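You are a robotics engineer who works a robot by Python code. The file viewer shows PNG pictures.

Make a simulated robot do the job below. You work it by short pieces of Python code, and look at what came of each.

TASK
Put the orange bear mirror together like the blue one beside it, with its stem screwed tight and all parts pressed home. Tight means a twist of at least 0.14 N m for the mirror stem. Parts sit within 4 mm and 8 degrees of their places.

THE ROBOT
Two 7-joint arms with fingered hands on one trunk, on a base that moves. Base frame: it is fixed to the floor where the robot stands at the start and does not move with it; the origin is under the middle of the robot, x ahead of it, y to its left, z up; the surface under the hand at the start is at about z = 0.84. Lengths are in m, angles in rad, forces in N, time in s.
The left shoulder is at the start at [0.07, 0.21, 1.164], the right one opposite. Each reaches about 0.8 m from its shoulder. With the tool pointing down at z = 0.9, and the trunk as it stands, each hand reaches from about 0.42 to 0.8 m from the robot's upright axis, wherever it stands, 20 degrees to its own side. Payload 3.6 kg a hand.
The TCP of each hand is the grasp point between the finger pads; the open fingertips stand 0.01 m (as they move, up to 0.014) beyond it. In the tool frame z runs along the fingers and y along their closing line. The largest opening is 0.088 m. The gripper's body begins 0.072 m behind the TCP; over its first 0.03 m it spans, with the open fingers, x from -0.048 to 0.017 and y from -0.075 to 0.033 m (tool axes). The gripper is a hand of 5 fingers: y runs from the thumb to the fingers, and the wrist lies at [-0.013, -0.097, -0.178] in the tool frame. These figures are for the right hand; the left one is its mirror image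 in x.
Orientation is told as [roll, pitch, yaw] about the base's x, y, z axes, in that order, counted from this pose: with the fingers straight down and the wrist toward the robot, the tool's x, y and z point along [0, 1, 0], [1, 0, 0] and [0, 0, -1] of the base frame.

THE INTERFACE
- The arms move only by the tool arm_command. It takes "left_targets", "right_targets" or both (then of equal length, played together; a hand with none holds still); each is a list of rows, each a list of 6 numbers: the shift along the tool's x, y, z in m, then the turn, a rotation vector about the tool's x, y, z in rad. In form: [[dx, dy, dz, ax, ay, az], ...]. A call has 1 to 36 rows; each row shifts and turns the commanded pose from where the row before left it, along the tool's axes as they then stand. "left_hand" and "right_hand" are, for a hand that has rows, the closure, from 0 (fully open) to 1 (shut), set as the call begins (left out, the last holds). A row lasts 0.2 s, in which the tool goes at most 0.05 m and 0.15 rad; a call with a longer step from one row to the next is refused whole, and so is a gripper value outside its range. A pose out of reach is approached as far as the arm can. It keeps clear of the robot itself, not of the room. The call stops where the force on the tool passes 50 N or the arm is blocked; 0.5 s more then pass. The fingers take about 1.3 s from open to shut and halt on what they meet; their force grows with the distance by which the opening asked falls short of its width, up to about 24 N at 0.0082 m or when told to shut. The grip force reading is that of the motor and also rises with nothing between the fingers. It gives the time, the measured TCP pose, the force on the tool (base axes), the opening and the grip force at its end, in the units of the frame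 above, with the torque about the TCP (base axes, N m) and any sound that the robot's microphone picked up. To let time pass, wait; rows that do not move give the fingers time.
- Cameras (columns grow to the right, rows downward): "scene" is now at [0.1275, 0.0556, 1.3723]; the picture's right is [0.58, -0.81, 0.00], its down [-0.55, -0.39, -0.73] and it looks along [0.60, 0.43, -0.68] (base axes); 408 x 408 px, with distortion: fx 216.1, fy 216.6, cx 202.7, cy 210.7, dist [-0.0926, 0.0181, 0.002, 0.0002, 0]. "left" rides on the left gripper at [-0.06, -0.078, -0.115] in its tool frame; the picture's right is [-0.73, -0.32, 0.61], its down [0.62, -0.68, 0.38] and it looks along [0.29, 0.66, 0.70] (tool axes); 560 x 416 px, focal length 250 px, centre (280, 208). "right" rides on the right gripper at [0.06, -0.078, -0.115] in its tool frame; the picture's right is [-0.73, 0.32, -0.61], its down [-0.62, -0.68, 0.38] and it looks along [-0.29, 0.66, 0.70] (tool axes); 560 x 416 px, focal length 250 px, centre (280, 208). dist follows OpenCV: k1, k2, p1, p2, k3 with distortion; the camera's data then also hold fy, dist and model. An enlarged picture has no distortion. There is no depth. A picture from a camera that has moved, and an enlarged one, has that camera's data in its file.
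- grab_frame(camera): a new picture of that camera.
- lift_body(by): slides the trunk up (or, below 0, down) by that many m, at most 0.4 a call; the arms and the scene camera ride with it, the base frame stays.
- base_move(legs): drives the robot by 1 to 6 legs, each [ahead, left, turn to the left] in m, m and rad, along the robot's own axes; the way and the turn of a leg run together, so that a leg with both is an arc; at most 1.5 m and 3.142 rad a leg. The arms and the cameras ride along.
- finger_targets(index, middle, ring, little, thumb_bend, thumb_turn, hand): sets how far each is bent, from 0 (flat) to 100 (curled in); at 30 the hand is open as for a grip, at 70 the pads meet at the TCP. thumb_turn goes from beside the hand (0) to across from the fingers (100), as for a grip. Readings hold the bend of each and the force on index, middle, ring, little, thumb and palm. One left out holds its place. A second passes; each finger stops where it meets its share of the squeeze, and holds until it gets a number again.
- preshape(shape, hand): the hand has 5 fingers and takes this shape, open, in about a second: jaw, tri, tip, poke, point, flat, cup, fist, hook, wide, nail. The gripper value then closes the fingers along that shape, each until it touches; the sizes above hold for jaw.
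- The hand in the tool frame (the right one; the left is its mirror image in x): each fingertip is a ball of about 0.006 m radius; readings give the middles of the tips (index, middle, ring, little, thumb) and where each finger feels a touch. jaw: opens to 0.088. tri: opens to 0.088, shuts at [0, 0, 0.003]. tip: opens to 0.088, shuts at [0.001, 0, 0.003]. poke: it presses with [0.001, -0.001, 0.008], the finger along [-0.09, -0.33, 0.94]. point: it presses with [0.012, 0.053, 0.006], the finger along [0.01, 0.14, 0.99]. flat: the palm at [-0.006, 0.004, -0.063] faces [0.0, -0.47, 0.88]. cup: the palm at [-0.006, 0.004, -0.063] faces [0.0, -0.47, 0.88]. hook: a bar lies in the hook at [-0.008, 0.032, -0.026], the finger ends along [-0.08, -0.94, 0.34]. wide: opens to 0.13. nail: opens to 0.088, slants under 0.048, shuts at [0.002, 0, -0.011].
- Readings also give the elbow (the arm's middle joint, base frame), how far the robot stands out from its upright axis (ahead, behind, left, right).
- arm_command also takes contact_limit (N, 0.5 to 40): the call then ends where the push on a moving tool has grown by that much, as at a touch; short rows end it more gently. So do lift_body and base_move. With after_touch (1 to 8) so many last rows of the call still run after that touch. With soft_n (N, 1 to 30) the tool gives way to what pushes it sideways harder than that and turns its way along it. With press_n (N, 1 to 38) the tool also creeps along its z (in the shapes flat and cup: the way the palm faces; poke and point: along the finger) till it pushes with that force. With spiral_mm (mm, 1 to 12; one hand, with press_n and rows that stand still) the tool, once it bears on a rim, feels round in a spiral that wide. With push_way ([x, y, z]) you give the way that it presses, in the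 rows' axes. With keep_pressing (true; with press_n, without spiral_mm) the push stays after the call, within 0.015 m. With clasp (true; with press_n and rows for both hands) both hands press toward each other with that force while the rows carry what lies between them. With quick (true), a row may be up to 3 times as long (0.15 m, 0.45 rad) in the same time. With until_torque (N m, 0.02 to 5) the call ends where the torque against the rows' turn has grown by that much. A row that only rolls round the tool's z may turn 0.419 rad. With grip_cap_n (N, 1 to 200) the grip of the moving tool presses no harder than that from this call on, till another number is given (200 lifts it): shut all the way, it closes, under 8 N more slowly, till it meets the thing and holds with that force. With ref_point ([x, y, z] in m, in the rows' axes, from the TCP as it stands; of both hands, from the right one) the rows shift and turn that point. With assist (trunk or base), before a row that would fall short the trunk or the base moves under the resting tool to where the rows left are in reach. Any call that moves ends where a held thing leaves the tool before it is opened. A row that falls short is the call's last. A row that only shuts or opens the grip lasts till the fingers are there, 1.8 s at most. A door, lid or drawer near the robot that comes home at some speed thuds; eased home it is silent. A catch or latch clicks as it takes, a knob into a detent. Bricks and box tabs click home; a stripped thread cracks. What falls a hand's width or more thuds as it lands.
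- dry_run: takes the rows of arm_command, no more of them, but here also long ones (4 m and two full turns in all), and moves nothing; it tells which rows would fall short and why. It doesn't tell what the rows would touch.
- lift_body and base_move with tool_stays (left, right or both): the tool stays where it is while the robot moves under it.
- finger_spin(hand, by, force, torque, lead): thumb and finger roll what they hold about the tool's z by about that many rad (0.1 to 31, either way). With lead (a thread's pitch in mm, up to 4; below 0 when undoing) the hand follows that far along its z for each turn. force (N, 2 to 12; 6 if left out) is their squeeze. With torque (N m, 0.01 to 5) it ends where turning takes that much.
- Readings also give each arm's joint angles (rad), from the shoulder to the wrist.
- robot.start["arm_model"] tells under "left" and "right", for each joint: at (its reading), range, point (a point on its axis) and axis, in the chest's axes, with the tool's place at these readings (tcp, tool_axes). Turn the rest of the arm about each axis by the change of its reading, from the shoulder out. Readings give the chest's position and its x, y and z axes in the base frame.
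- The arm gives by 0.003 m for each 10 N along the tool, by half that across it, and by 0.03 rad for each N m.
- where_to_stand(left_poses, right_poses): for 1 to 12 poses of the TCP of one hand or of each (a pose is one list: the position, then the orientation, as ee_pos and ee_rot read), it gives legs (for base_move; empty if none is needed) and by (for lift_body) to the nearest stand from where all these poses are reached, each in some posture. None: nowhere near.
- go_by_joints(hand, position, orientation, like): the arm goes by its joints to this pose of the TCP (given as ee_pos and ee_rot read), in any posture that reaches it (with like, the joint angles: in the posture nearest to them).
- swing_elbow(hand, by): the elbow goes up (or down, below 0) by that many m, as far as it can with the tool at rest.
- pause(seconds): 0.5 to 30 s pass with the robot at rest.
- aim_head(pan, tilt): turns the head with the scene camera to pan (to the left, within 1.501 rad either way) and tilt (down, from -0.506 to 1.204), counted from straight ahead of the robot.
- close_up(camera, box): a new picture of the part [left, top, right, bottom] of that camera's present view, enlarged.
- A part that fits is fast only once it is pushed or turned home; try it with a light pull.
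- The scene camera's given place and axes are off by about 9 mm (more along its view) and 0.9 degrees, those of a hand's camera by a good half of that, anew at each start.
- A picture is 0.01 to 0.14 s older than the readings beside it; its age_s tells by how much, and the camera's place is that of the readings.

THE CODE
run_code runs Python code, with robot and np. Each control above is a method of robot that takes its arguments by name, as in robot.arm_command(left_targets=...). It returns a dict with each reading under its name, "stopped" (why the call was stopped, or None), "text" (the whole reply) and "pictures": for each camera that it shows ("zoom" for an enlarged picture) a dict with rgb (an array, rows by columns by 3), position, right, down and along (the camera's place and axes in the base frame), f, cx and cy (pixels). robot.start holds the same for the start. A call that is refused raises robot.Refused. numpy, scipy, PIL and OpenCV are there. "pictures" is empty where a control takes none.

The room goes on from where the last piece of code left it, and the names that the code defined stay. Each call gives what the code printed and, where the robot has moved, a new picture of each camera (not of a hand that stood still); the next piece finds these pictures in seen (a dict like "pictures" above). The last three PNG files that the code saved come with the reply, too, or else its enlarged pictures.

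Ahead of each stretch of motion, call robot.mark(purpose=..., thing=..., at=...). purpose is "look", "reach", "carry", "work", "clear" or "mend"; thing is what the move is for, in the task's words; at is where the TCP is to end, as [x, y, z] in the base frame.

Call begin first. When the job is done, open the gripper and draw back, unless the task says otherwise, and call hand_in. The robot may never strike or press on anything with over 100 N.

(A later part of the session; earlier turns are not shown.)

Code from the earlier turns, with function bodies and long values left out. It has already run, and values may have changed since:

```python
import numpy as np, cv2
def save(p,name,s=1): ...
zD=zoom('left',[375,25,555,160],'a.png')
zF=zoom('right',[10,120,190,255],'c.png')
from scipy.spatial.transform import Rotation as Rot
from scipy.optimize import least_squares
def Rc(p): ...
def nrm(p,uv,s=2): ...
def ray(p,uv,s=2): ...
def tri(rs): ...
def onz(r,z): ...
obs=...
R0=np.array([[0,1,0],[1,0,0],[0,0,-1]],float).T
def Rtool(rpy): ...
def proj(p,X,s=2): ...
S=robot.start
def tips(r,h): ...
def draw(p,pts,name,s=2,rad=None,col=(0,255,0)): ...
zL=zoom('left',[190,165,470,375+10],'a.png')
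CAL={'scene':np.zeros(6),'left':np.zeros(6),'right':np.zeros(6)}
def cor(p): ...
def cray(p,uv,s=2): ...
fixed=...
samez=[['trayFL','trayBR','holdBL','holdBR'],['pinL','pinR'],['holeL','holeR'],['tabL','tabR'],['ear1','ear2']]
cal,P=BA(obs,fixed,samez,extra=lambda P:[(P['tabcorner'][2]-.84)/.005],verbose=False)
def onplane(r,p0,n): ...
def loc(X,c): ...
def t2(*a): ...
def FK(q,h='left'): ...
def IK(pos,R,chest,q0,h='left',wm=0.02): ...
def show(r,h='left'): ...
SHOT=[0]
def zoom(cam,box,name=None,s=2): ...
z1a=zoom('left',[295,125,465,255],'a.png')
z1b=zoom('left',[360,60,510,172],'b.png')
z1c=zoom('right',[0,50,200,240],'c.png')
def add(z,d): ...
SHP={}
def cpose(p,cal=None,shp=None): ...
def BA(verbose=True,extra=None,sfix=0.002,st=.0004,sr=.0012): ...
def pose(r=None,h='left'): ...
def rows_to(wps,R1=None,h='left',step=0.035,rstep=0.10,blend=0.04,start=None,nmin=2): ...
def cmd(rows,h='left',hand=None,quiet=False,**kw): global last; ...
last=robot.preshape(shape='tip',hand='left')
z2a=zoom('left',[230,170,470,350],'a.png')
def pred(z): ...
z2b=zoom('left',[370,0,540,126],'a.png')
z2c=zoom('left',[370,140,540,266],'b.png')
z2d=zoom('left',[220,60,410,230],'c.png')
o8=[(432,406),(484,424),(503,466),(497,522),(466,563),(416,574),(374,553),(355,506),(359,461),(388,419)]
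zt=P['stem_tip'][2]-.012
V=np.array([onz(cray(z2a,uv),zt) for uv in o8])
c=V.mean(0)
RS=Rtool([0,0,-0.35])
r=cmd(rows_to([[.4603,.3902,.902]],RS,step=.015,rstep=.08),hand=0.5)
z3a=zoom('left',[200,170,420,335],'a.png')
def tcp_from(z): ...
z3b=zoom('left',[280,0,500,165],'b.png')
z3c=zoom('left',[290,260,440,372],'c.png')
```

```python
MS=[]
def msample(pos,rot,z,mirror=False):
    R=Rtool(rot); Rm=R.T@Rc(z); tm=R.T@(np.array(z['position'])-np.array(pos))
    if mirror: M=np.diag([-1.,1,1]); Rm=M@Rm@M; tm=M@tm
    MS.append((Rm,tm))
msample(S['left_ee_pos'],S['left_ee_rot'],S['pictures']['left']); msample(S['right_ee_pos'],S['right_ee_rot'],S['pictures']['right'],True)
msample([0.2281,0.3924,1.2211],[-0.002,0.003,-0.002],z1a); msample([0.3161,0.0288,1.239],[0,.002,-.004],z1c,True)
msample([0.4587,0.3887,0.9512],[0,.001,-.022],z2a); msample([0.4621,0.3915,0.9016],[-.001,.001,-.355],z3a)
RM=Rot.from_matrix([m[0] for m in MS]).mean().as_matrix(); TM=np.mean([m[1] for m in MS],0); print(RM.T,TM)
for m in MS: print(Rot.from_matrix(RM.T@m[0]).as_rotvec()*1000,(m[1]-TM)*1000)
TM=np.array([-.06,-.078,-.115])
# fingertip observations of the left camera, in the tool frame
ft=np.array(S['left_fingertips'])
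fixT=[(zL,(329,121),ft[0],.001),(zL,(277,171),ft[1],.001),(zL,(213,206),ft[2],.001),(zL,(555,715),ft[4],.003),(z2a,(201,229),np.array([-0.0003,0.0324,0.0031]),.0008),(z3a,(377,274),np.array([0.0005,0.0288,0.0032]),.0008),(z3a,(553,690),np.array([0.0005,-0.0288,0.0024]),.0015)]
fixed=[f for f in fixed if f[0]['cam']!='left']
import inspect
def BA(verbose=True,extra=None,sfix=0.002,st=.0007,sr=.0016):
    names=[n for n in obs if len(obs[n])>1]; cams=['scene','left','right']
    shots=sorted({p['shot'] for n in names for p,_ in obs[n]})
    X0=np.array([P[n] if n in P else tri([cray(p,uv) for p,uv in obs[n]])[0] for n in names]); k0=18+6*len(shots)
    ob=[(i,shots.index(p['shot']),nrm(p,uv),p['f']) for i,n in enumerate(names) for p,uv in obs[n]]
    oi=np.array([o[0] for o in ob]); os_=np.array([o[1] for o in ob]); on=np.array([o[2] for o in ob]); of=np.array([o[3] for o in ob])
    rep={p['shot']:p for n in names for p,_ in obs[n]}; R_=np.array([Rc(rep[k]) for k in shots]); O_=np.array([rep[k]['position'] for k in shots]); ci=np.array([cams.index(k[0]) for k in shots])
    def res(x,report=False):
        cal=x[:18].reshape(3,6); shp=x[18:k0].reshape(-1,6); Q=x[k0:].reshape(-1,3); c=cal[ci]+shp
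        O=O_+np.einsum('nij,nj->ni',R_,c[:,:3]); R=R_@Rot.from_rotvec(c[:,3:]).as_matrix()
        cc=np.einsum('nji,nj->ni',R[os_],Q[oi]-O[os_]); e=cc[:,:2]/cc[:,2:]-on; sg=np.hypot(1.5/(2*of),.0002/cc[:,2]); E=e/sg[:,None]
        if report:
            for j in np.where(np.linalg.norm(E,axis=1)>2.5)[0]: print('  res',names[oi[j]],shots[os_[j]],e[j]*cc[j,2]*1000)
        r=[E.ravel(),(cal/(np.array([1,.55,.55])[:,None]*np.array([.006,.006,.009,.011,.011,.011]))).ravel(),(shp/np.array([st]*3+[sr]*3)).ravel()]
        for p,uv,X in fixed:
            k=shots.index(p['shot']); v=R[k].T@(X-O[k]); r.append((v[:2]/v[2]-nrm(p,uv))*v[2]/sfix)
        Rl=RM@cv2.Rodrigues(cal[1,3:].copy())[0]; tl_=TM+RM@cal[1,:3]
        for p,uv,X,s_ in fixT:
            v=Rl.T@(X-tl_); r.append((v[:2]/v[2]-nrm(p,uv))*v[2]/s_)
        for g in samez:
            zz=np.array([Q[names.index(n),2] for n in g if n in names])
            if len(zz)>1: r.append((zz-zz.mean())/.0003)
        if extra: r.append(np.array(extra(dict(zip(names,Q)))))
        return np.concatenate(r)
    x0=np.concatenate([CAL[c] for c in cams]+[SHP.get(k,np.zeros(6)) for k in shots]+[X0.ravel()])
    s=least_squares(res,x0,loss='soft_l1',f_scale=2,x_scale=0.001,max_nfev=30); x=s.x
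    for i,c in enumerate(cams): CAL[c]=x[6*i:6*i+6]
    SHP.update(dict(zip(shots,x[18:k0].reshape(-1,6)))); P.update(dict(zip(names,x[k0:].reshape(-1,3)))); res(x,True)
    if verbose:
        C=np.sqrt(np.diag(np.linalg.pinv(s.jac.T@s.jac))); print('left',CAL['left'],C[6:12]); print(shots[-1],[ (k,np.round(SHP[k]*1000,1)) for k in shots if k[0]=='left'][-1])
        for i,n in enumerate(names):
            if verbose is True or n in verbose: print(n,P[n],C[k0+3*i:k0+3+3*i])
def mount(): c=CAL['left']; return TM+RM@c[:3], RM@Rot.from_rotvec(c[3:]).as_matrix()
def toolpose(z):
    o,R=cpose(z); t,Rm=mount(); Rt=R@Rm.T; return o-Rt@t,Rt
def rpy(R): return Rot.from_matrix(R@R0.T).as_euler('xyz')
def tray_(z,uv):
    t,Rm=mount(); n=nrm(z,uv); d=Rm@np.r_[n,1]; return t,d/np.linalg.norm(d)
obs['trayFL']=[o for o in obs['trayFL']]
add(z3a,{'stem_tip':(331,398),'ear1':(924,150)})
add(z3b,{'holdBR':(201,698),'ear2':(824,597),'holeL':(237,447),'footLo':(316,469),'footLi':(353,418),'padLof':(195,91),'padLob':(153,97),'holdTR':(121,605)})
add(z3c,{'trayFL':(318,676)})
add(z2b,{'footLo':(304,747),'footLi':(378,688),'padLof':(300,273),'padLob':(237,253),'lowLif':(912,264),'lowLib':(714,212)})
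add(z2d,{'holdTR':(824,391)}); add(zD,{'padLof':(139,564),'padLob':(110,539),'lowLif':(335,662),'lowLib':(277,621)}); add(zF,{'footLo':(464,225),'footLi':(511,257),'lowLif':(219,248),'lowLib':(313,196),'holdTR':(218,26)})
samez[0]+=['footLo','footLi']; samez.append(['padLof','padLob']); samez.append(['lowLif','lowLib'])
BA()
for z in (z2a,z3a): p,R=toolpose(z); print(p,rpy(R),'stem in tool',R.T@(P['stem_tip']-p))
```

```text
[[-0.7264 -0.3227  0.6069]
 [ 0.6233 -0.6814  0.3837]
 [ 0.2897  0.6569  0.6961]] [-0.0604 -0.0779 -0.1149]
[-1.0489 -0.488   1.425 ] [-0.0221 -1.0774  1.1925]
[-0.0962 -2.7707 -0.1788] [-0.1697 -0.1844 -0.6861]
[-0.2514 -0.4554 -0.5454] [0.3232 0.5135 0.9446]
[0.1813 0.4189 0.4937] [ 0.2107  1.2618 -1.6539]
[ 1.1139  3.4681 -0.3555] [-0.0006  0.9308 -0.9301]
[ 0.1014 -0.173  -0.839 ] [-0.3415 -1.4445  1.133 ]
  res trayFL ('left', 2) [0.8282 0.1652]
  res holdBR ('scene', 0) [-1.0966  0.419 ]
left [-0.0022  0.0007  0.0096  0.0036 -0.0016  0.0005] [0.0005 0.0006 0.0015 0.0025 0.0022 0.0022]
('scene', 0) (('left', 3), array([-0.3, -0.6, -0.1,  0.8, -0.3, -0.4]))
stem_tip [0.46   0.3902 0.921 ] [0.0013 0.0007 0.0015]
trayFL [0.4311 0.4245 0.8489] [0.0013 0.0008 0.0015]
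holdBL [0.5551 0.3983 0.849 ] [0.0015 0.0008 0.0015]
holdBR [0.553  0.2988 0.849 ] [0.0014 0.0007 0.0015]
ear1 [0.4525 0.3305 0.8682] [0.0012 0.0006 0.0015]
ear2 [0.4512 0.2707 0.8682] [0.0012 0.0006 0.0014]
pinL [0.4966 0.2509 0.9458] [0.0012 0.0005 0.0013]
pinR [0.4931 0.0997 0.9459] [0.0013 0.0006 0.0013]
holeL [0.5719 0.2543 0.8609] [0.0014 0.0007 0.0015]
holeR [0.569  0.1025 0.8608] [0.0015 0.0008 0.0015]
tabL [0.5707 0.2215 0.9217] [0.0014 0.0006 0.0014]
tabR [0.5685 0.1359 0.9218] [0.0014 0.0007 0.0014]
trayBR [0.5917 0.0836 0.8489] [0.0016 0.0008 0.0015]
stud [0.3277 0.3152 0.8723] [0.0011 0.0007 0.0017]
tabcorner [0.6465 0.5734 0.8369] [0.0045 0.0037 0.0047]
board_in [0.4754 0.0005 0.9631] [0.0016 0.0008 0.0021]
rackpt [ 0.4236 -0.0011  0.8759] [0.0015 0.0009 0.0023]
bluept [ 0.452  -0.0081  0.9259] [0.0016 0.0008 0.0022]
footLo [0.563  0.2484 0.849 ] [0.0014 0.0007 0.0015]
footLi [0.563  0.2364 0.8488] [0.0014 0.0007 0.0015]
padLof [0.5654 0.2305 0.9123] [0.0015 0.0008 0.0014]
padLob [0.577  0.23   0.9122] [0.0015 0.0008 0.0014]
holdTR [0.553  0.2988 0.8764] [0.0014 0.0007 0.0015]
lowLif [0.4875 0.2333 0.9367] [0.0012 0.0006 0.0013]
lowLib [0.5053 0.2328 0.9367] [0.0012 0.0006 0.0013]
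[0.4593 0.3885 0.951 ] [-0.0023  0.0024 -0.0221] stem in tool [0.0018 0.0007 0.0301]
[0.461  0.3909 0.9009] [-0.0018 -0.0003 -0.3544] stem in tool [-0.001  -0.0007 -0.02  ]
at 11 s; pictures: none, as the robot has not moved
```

```python
r=cmd([[-.0012,-.0007,0,0,0,0],[0]*6],quiet=True)
r=cmd([[0]*6],hand=1.0,grip_cap_n=14); print(r['text'])
z4a=zoom('left',[200,170,420,335],'a.png')
```

```text
t 13.3 stop None | pos [0.4616 0.3914 0.9015] rot [-0.004, 0.002, -0.352] F [0.3, 0.1, 0.4] M [0.03, 0.01, 0.05] gap 0.0196 grip 14.1 elbow [0.0838, 0.4503, 1.1166]
time: 13.3
left_ee_pos: [0.4616, 0.3914, 0.9015]
left_ee_rot: [-0.004, 0.002, -0.352]
left_ft_force: [0.3, 0.1, 0.4]
left_mean force: [0.17, 0.16, 0.04]
left_moment: [0.03, 0.01, 0.05]
left_finger_gap: 0.0196
left_grip_force: 14.1
left_shape: tip
left_bend: [62.0, 97.0, 99.0, 100.0, 60.0, 100.0]
left_finger forces: [12.6, 0.1, 0.0, 0.0, 12.3, 0.1]
left_fingertips: [[-0.0037, 0.0142, 0.0044], [0.0076, -0.0031, -0.0456], [0.0216, -0.0062, -0.0511], [0.0302, -0.0065, -0.0566], [0.001, -0.0171, 0.0023]]
left_touch: [[-0.004, 0.01, 0.0037], -, -, -, [-0.0002, -0.0133, 0.0021]]
left_joint angles: [0.616, 0.937, -0.653, 1.293, 1.241, -0.871, -0.293]
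left_elbow: [0.0838, 0.4503, 1.1166]
right_ee_pos: [0.3162, 0.029, 1.2399]
right_ee_rot: [0.0, 0.002, -0.004]
right_ft_force: [-0.4, 1.4, -0.1]
right_mean force: [0.18, 0.21, -0.05]
right_moment: [0.01, -0.02, 0.01]
right_finger_gap: 0.0877
right_grip_force: 0.0
right_shape: jaw
right_bend: [30.0, 30.0, 30.0, 30.0, 30.0, 97.0]
right_finger forces: [0.0, 0.1, 0.0, 0.0, 0.0, 0.0]
right_fingertips: [[0.0053, 0.0487, 0.0019], [-0.0086, 0.0501, 0.003], [-0.0222, 0.0498, 0.0001], [-0.0359, 0.0477, -0.0163], [-0.0002, -0.05, 0.001]]
right_joint angles: [2.264, 0.302, -1.737, 1.96, 1.553, -1.412, 1.656]
right_elbow: [0.1828, -0.2735, 1.4515]
left joints allow a turn about the tool's z of: [0.873, -1.222]
trunk travel left (down, up): [-0.799, 0.141]
robot x, y, heading: [-0.123, 0.0021, -0.005]
stands out: [0.622, 0.267, 0.522, 0.329]
chest position: [-0.1182, 0.0037, 1.2644]
chest axes: [[1.0, -0.0023, -0.0026], [0.0023, 1.0, -0.0013], [0.0026, 0.0013, 1.0]]
head pan, tilt: [0.62, 0.745]
at 13 s; pictures: scene, left, a.png
```

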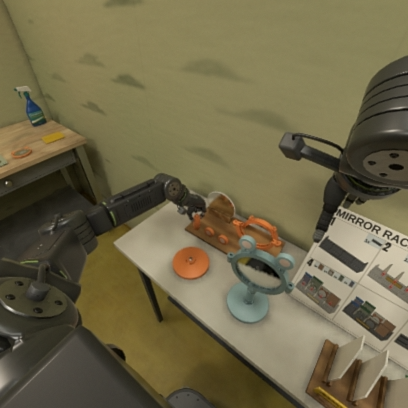

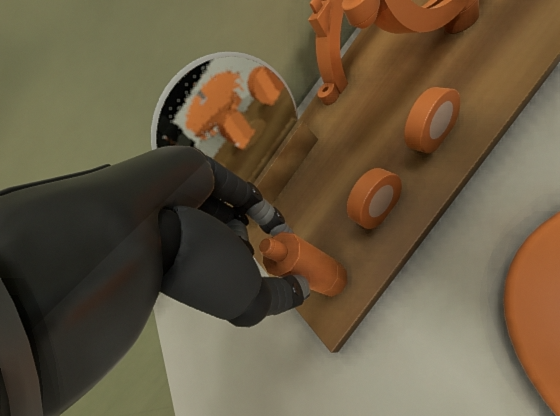

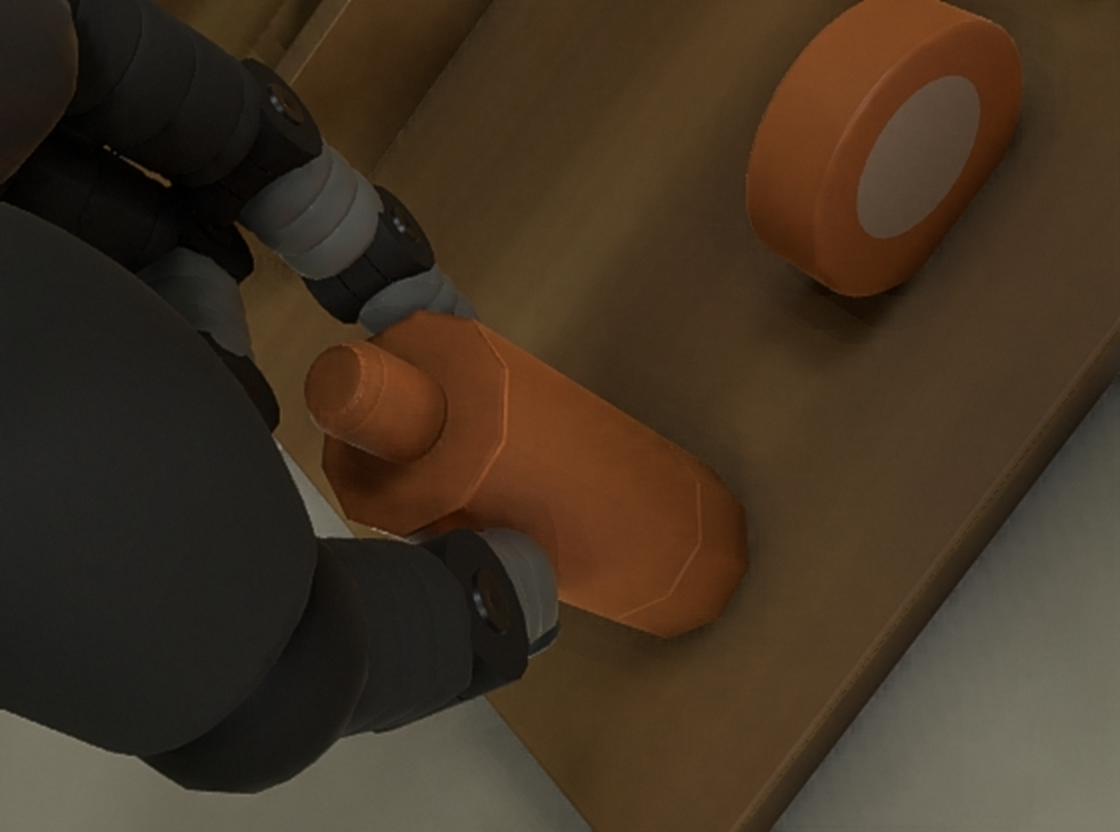

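```python
robot.mark(purpose='carry',thing='mirror stem',at=[0.328,0.315,0.915])
p,R=toolpose(z3a); p=p+R@np.array([-.0012,-.0007,0])
r=cmd(rows_to([[p[0],p[1],.965],[.3295,.3165,.965],[.3295,.3165,.95]],RS,start=(p,R),step=.025,blend=.03)); print(r['left_fingertips'],r['left_touch'])
z5a=zoom('left',[240,210,420,345],'a.png'); pred(z5a)
z5s=zoom('scene',[160,215,228,283],'b.png')
```

```text
t 16.4 stop None | pos [0.3324 0.3177 0.952 ] rot [-0.004, 0.002, -0.352] F [-0.1, 1.0, 0.1] M [0.01, -0.01, -0.01] gap 0.0179 grip 14.3 elbow [-0.006, 0.5051, 1.1865]
[[-0.0012, 0.0144, 0.0038], [0.0068, -0.002, -0.0484], [0.0209, -0.0043, -0.0548], [0.0319, -0.0056, -0.0586], [0.0003, -0.0169, 0.0033]] [[-0.003, 0.0112, 0.0044], None, None, None, [-0.0009, -0.0117, 0.0026]]
{'ear1': [136, 102], 'stud': [685, 466]}
at 16 s; pictures: scene, left, a.png, b.png
```

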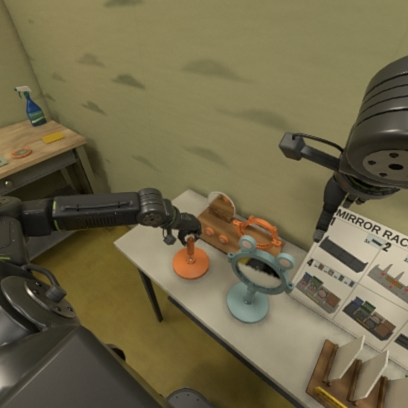

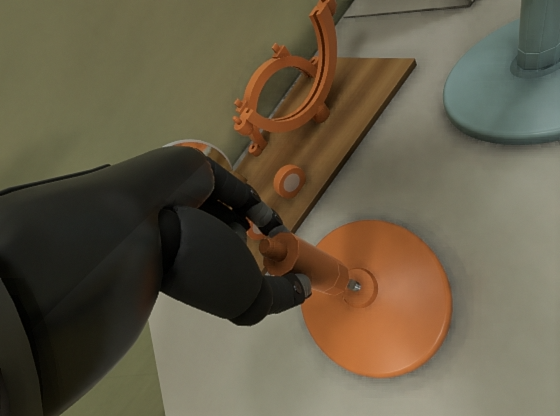

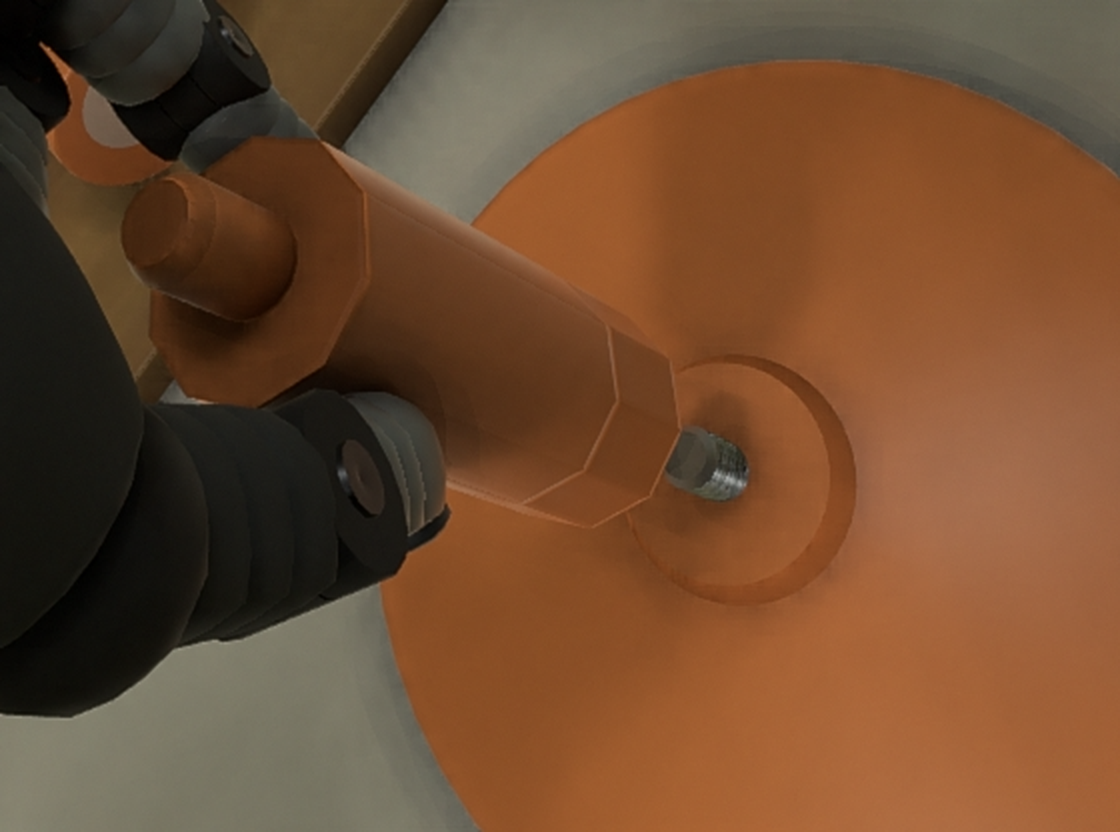

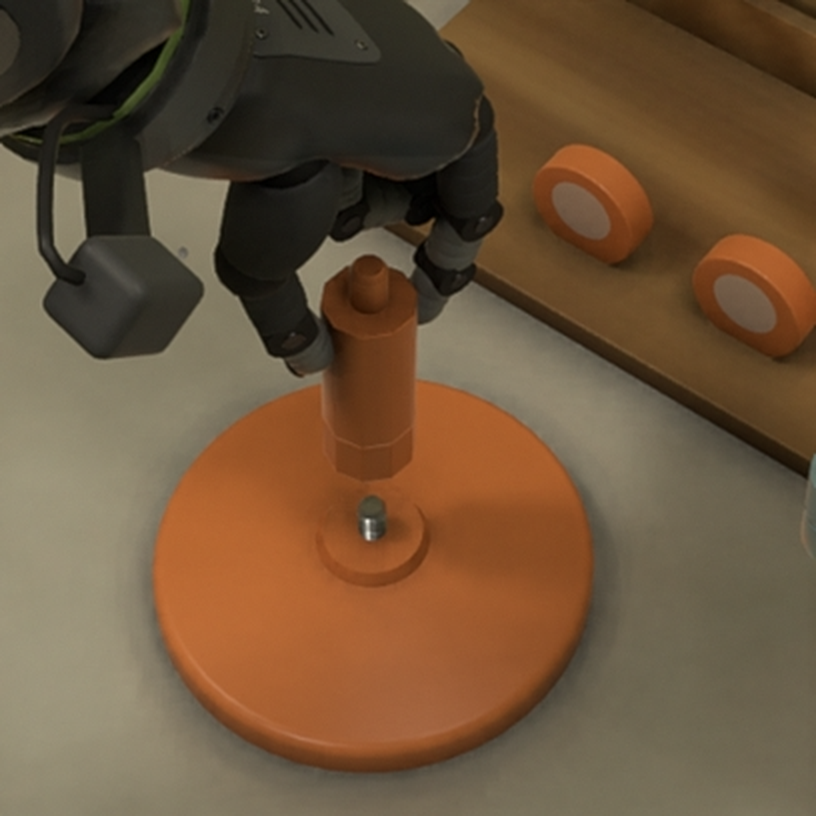

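```python
z5b=zoom('left',[200,0,430,200],'a.png'); pred(z5b)
z5t=zoom('scene',[180,185,290,295],'b.png'); pred(z5t); pred(z5s)
```

```text
{'stem_tip': [43, 1055], 'holdBL': [122, 979], 'holdBR': [281, 753], 'ear1': [336, 942], 'ear2': [464, 764], 'pinL': [224, 493], 'holeL': [303, 616], 'holeR': [553, 258], 'tabL': [232, 425], 'tabR': [391, 193], 'trayBR': [559, 240], 'footLo': [347, 627], 'footLi': [366, 600], 'padLof': [245, 470], 'padLob': [231, 464], 'holdTR': [224, 715], 'lowLif': [306, 463], 'lowLib': [274, 452]}
{'stem_tip': [121, 217], 'trayFL': [37, 318], 'holdBL': [210, 207], 'holdBR': [360, 284], 'ear1': [208, 349], 'ear2': [308, 405], 'pinL': [408, 257], 'pinR': [718, 413], 'holeL': [452, 284], 'holeR': [726, 421], 'tabL': [527, 229], 'tabR': [690, 307], 'trayBR': [773, 424], 'stud': [80, 529], 'tabcorner': [67, 33], 'board_in': [962, 534], 'rackpt': [852, 750], 'bluept': [933, 642], 'footLo': [452, 314], 'footLi': [472, 324], 'padLof': [503, 241], 'padLob': [514, 229], 'holdTR': [365, 249], 'lowLif': [430, 299], 'lowLib': [449, 276]}
{'trayFL': [301, 160], 'holdBR': [830, 104], 'ear1': [581, 210], 'ear2': [745, 302], 'pinL': [909, 60], 'holeL': [982, 103], 'tabL': [1104, 14], 'stud': [371, 505], 'footLo': [980, 153], 'footLi': [1013, 169], 'padLof': [1064, 34], 'padLob': [1082, 13], 'holdTR': [838, 46], 'lowLif': [944, 128], 'lowLib': [975, 91]}
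at 16 s; pictures: a.png, b.png
```

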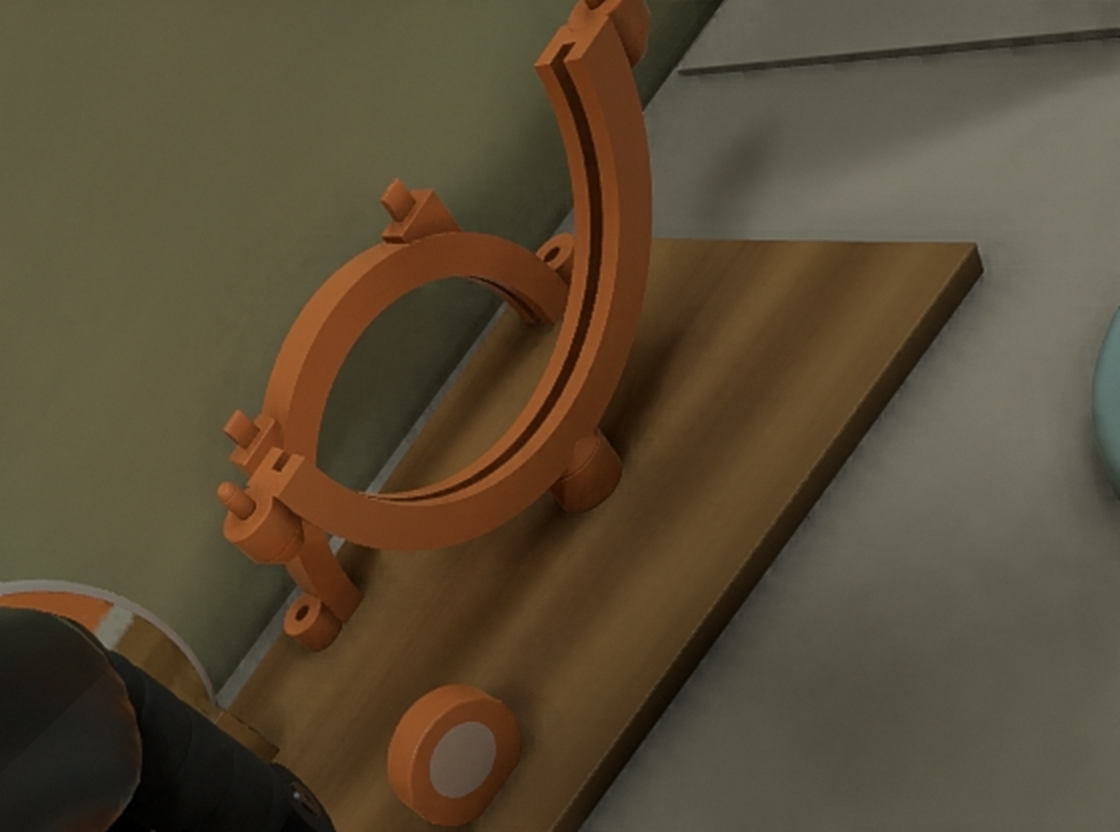

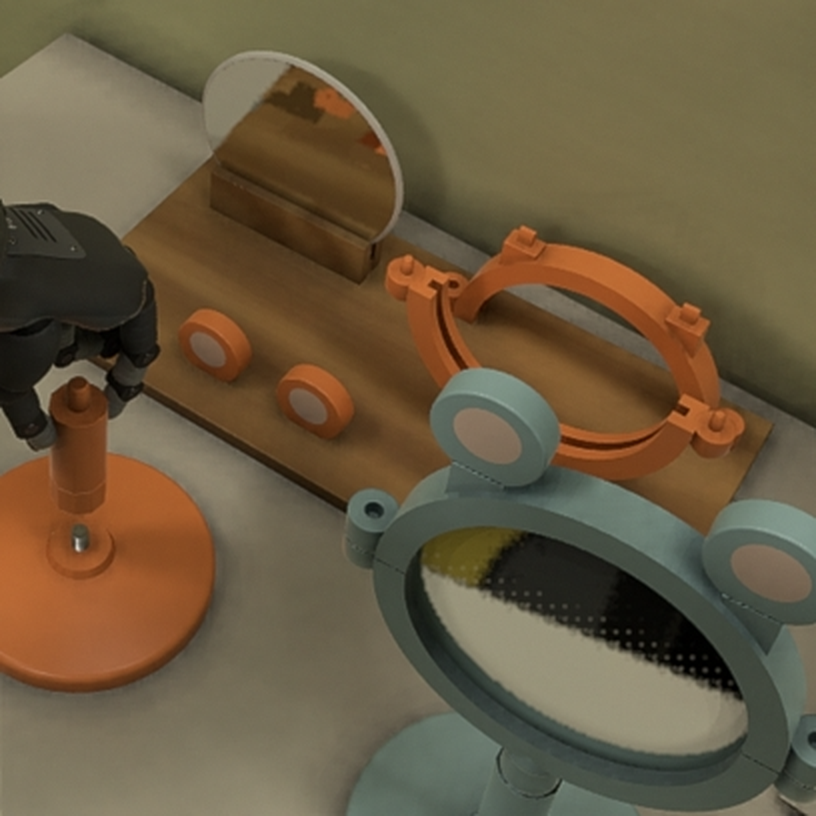

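```python
add(z5b,{'holdBR':(280,750),'ear2':(463,760),'pinL':(225,489),'holeL':(303,612),'holeR':(553,254),'tabL':(232,419),'tabR':(390,189),'lowLif':(305,458),'lowLib':(274,447),'trayFR':(975,243),'footLi':(362,598)})
add(z1b,{'trayFR':(1046,456)}); samez[0].append('trayFR')
add(z5a,{'stud':(685,455)})
add(z5s,{'stud':(371,506),'ear1':(580,210),'ear2':(745,303)})
add(z5t,{'holdBL':(210,206),'holdBR':(360,284),'pinL':(408,258),'pinR':(719,414),'tabL':(527,231),'tabR':(691,308),'trayBR':(773,424),'tabcorner':(68,33)})
BA(verbose=['stud','stem_tip','trayFL','tabL','tabR','ear1'])
def stem_pts(Rr,H,Hl,Ht):
    a=np.arange(10)*np.pi/5; c=np.c_[Rr*np.cos(a),Rr*np.sin(a)]
    return {'top':np.c_[c,np.full(10,H)],'line':np.c_[c,np.full(10,Hl)],'bot':np.c_[c,np.zeros(10)],'tip':np.array([[0,0,Ht]])}
def stem_res(z,o,dims,T,Rm_):
    M=stem_pts(*dims); zz=cor(z); r=[]
    for k,uvs in o.items():
        U=np.array([proj(zz,T+Rm_@m) for m in M[k]])
        for uv in uvs: d=U-uv; r+=list(d[np.argmin(np.linalg.norm(d,axis=1))])
    return np.array(r)
o3={'top':[(458,325),(498,361),(509,432),(482,505),(425,548),(368,546),(328,498)],'line':[(694,465),(707,522),(686,582),(640,614)],'bot':[(742,490),(754,543),(735,600),(686,631)],'tip':[(331,398)]}
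zb=P['trayFL'][2]
s=least_squares(lambda x:stem_res(z3a,o3,x[:4],np.array([x[4],x[5],zb]),Rot.from_euler('z',x[6]).as_matrix()),[.0124,.06,.012,.072,.46,.39,0],x_scale=[.001]*6+[.05]); print(s.x,np.std(s.fun)); SD=s.x[:4]
o5={'top':[(322,141),(365,192),(368,277),(326,363),(254,408),(189,400),(150,337),(250,138)],'line':[(609,325),(618,400),(585,470),(524,504)],'bot':[(670,358),(680,429),(651,495),(594,527)],'tip':[(157,220)]}
def fit_stem(z,o,T0):
    best=None
    for a in (0,.2,.4):
        s=least_squares(lambda x:stem_res(z,o,SD,x[:3],Rot.from_euler('zxy',[x[5],x[3],x[4]]).as_matrix()),list(T0)+[0,0,a],x_scale=[.001]*3+[.02]*3)
        if best is None or s.cost<best.cost: best=s
    s=best; return s.x[:3],Rot.from_euler('zxy',[s.x[5],s.x[3],s.x[4]]).as_matrix(),np.std(s.fun),np.sqrt(np.diag(np.linalg.inv(s.jac.T@s.jac)))*1.5
T,Rs,e,sg=fit_stem(z5a,o5,[.33,.316,.90]); print('foot',T,'axis',Rs[:,2],e,sg)
p,R=toolpose(z5a); print(p,rpy(R),'foot in tool',R.T@(T-p),'axis in tool',R.T@Rs[:,2])
draw(cor(z5s),[T,T+Rs[:,2]*SD[3]]+[T+Rs@m for m in stem_pts(*SD)['bot']]+[T+Rs@m for m in stem_pts(*SD)['top']],'b.png')
```

```text
res trayFL ('left', 2) [0.8605 0.1889]
  res holdBR ('scene', 0) [-1.154   0.3792]
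left [-0.0022  0.0008  0.0094  0.0036 -0.0016 -0.0003] [0.0005 0.0006 0.0014 0.0024 0.002  0.0021]
('scene', 6) (('left', 6), array([-0.1,  0.7, -0.1, -0.7,  0.6,  0.1]))
stem_tip [0.4599 0.39   0.9212] [0.0013 0.0007 0.0014]
trayFL [0.4309 0.4241 0.8494] [0.0012 0.0008 0.0014]
ear1 [0.4524 0.3304 0.8685] [0.0012 0.0006 0.0014]
tabL [0.5706 0.2214 0.9221] [0.0013 0.0006 0.0013]
tabR [0.5684 0.1358 0.9222] [0.0014 0.0006 0.0013]
stud [0.3278 0.3149 0.8723] [0.0011 0.0006 0.0015]
[ 0.0124  0.0584  0.0138  0.0717  0.4599  0.39   -0.0188] 1.2036518846473367
foot [0.3282 0.3153 0.9005] axis [ 0.0341 -0.0054  0.9994] 1.7400591310397862 [0.0002 0.0001 0.0003 0.0016 0.0026 0.0041]
[0.3303 0.3165 0.9519] [-0.0009  0.0041 -0.3525] foot in tool [-0.0018 -0.0014  0.0515] axis in tool [ 0.0058  0.0298 -0.9995]
at 16 s; pictures: b.png
```

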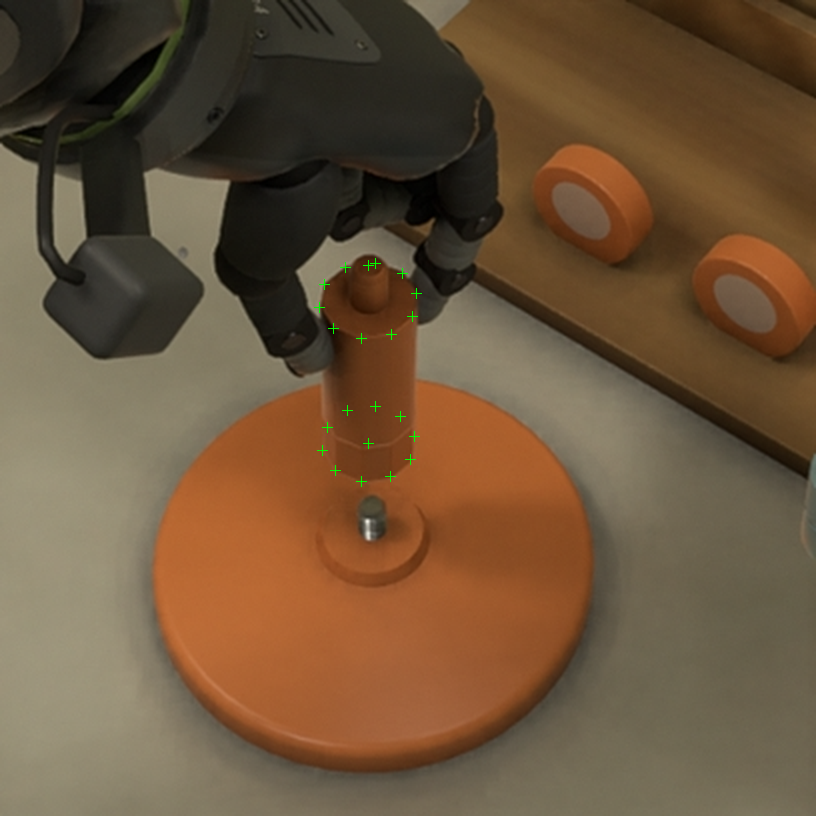

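```python
def align(a,b):
    a=np.array(a,float);b=np.array(b,float); v=np.cross(a,b); s=np.linalg.norm(v)
    return Rot.from_rotvec(v/s*np.arctan2(s,a@b)).as_matrix() if s>1e-9 else np.eye(3)
dR=align(Rs[:,2],[0,0,1]); foot=np.r_[P['stud'][:2],.877]; p1=foot+dR@(p-T); R1=dR@R
rw=rows_to([p1],R1,start=(p,R),step=.012)
r=cmd(rw)
dn=R1.T@np.array([0,0,-1.])
r=cmd([list(dn*.0015)+[0,0,0]]*10,contact_limit=3); print(r['left_fingertips'])
z6a=zoom('left',[240,210,420,345],'a.png'); pred(z6a)
z6s=zoom('scene',[160,215,228,283],'b.png')
```

```text
t 17.5 stop None | pos [0.3262 0.3176 0.9276] rot [0.006, -0.035, -0.354] F [0.7, -0.1, -0.2] M [0.03, -0.03, -0.02] gap 0.0179 grip 14.0 elbow [-0.0124, 0.5049, 1.186]
t 19.5 stop stopped in row 7 (left hand): the force on the tool changed by as much as was asked; the commanded pose now lies on the row's line, as far along as the tool got | pos [0.3272 0.3167 0.9192] rot [0.006, -0.033, -0.352] F [1.6, -0.3, -0.7] M [0.0, 0.01, 0.03] gap 0.0178 grip 13.5 elbow [-0.0077, 0.5043, 1.1773]
[[0.0001, 0.0146, 0.0022], [0.0068, -0.002, -0.0484], [0.0209, -0.0043, -0.0548], [0.0319, -0.0056, -0.0586], [-0.0017, -0.017, 0.0028]]
{'ear1': [24, 50], 'stud': [552, 412]}
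at 19 s; pictures: scene, left, a.png, b.png
```

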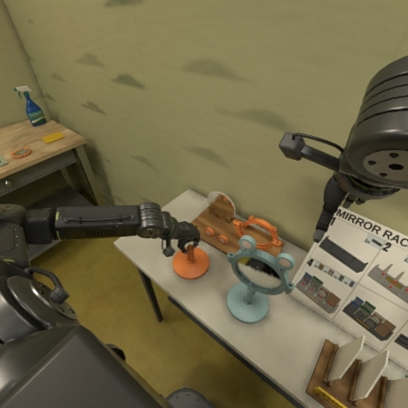

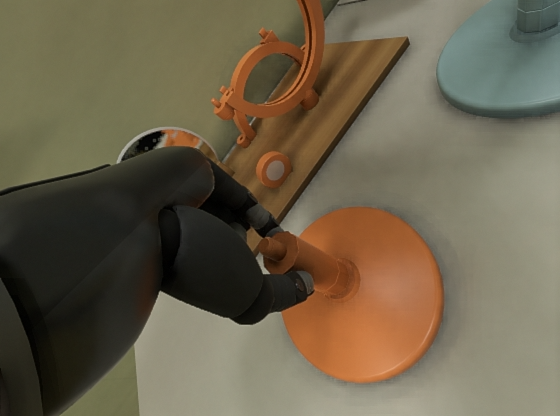

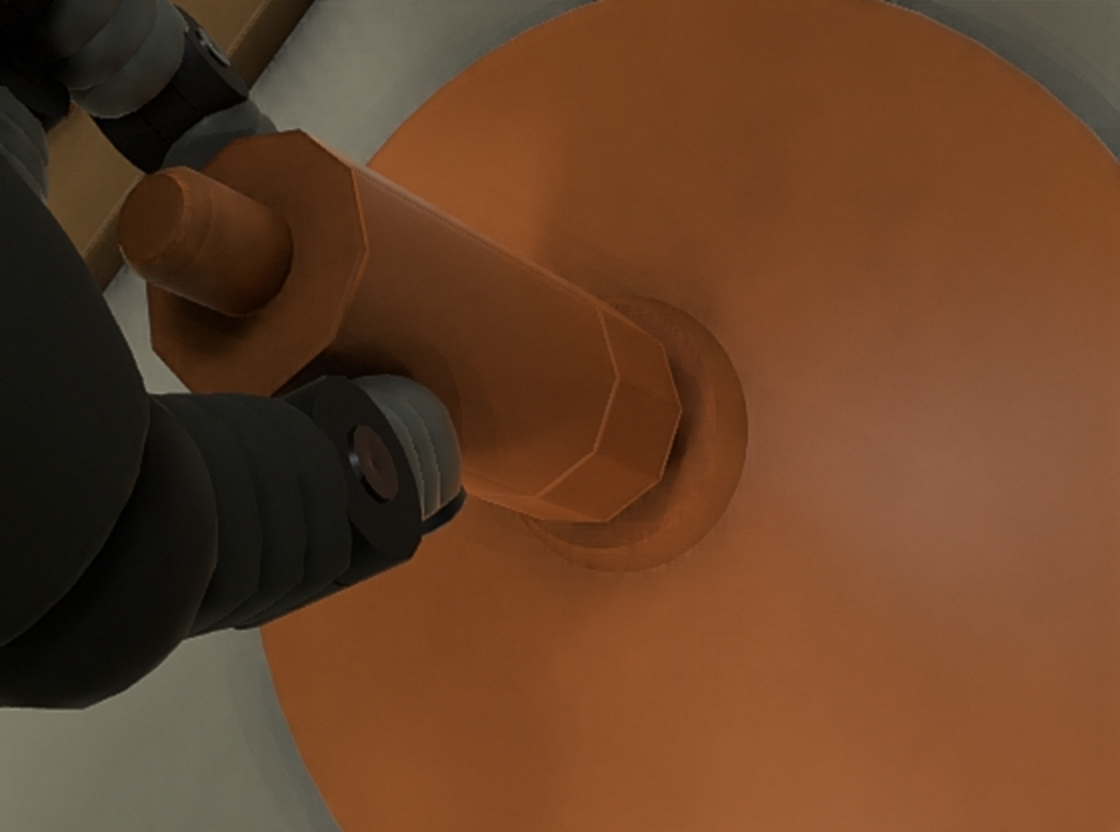

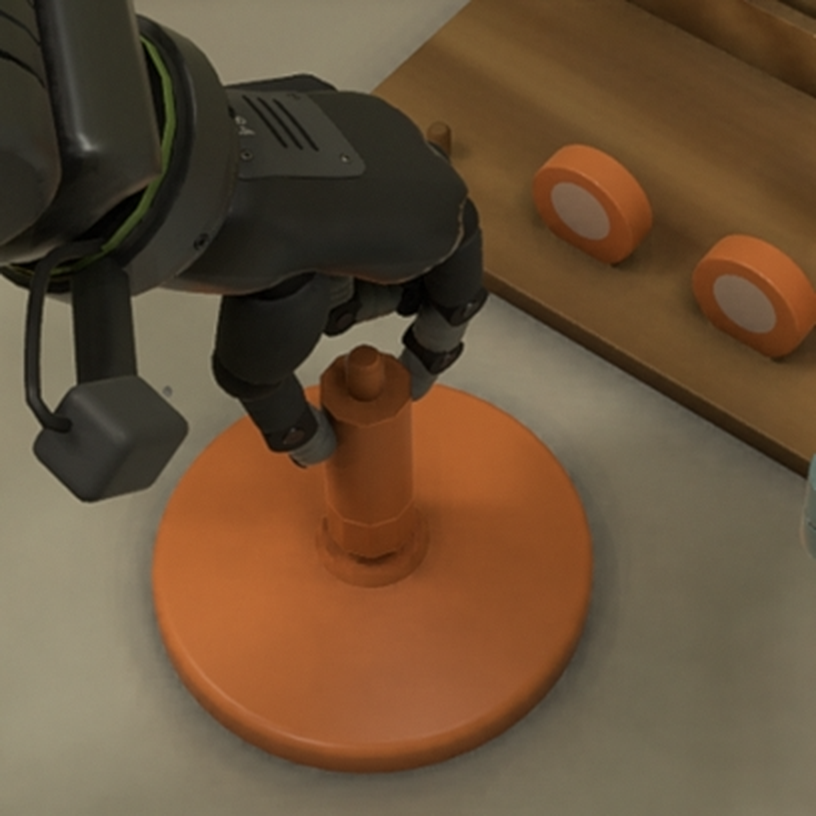

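```python
o6={'top':[(301,130),(354,166),(367,248),(335,337),(270,398),(152,346),(232,140)],'line':[(600,305),(616,378),(594,453),(537,496)],'bot':[(663,342),(681,409),(660,480),(608,521)],'tip':[(154,214)]}
# collar top ring from the earlier views
def fit_circle(views,x0,n=None):
    def f(x):
        r=[]
        for z,uvs in views:
            for uv in uvs: X=onz(cray(z,uv),x[2]); r.append((np.hypot(*(X[:2]-x[:2]))-x[3])*1000)
        return np.array(r+[(x[0]-P['stud'][0])*3000,(x[1]-P['stud'][1])*3000])
    s=least_squares(f,x0,x_scale=.001); return s.x,np.std(s.fun)
print('collar top',fit_circle([(z5a,[(720,362),(790,385),(829,470),(800,550),(720,586),(650,555)])],[.328,.315,.862,.014]))
z6b=zoom('left',[200,0,430,200],'a.png'); pred(z6b)
T,Rs,e,sg=fit_stem(z6a,o6,[.328,.315,.868]); print('foot',T,'axis',Rs[:,2],e)
p,R=toolpose(z6a); print(p,rpy(R),'foot in tool',R.T@(T-p),'axis in tool',R.T@Rs[:,2])
```

```text
collar top (array([0.3278, 0.3149, 0.8617, 0.0142]), np.float64(0.17346009078549457))
{'holdBL': [63, 959], 'holdBR': [229, 724], 'ear1': [261, 907], 'ear2': [397, 717], 'pinL': [137, 425], 'holeL': [255, 583], 'holeR': [515, 211], 'tabL': [173, 376], 'tabR': [338, 136], 'trayBR': [526, 199], 'footLo': [301, 594], 'footLi': [321, 566], 'padLof': [186, 424], 'padLob': [174, 420], 'holdTR': [167, 681], 'lowLif': [223, 392], 'lowLib': [195, 386], 'trayFR': [943, 163]}
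foot [0.3273 0.3135 0.8691] axis [0.0028 0.0011 1.    ] 2.1224290746122154
[0.3273 0.3152 0.9203] [ 0.0051 -0.0352 -0.3547] foot in tool [-0.002  -0.0012  0.0512] axis in tool [ 0.0071  0.0375 -0.9993]
at 19 s; pictures: a.png
```

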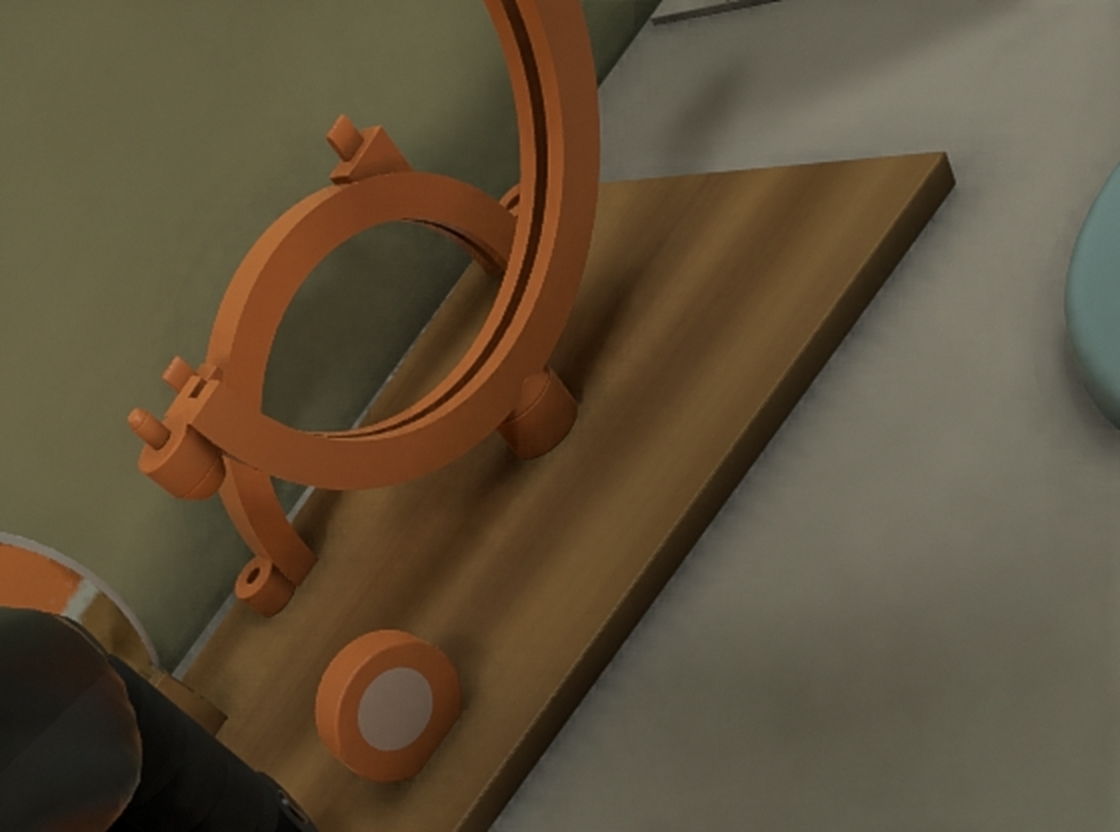

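```python
robot.mark(purpose='work',thing='mirror stem',at=[0.328,0.315,0.912])
last=robot.finger_spin(hand='left',by=6.3,force=6,torque=0.08,lead=1.5); SHOT[0]+=1; print(last['text'])
z7a=zoom('left',[240,210,420,345],'a.png')
z7s=zoom('scene',[160,215,228,283],'b.png')
```

```text
time: 43.9
left_ee_pos: [0.3284, 0.3167, 0.9179]
left_ee_rot: [0.004, -0.035, -0.355]
left_ft_force: [-1.0, 1.1, 0.3]
left_moment: [0.0, 0.01, 0.01]
left_finger_gap: 0.0269
left_grip_force: 0.1
left_shape: tip
left_bend: [56.0, 96.0, 98.0, 99.0, 58.0, 100.0]
left_finger forces: [0.0, 0.0, 0.0, 0.1, 0.0, 0.0]
left_fingertips: [[-0.0004, 0.0202, 0.0038], [0.0069, -0.0033, -0.044], [0.0213, -0.0046, -0.05], [0.031, -0.0063, -0.0557], [-0.0008, -0.0206, 0.0027]]
left_joint angles: [0.183, 1.316, -0.611, 2.037, 0.867, -0.682, 0.426]
left_elbow: [-0.0091, 0.5003, 1.1747]
right_ee_pos: [0.3148, 0.0284, 1.2415]
right_ee_rot: [0.0, 0.002, -0.004]
right_ft_force: [-0.1, -0.7, 0.5]
right_moment: [-0.03, 0.01, 0.0]
right_finger_gap: 0.0877
right_grip_force: 0.1
right_shape: jaw
right_bend: [30.0, 30.0, 30.0, 30.0, 30.0, 97.0]
right_finger forces: [0.1, 0.0, 0.1, 0.1, 0.1, 0.1]
right_fingertips: [[0.0053, 0.0487, 0.0019], [-0.0086, 0.0501, 0.003], [-0.0222, 0.0498, 0.0001], [-0.0359, 0.0477, -0.0163], [-0.0002, -0.05, 0.001]]
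right_joint angles: [2.262, 0.302, -1.738, 1.958, 1.553, -1.412, 1.656]
right_elbow: [0.1834, -0.2751, 1.4526]
trunk travel left (down, up): [-0.8, 0.14]
robot x, y, heading: [-0.123, 0.0021, -0.005]
stands out: [0.501, 0.267, 0.577, 0.329]
chest position: [-0.1187, 0.0019, 1.2645]
chest axes: [[1.0, -0.0024, -0.0021], [0.0023, 1.0, -0.0013], [0.0021, 0.0013, 1.0]]
head pan, tilt: [0.62, 0.745]
fingers rolled: 6.301
strokes: 12
at 44 s; pictures: scene, left, a.png, b.png
```

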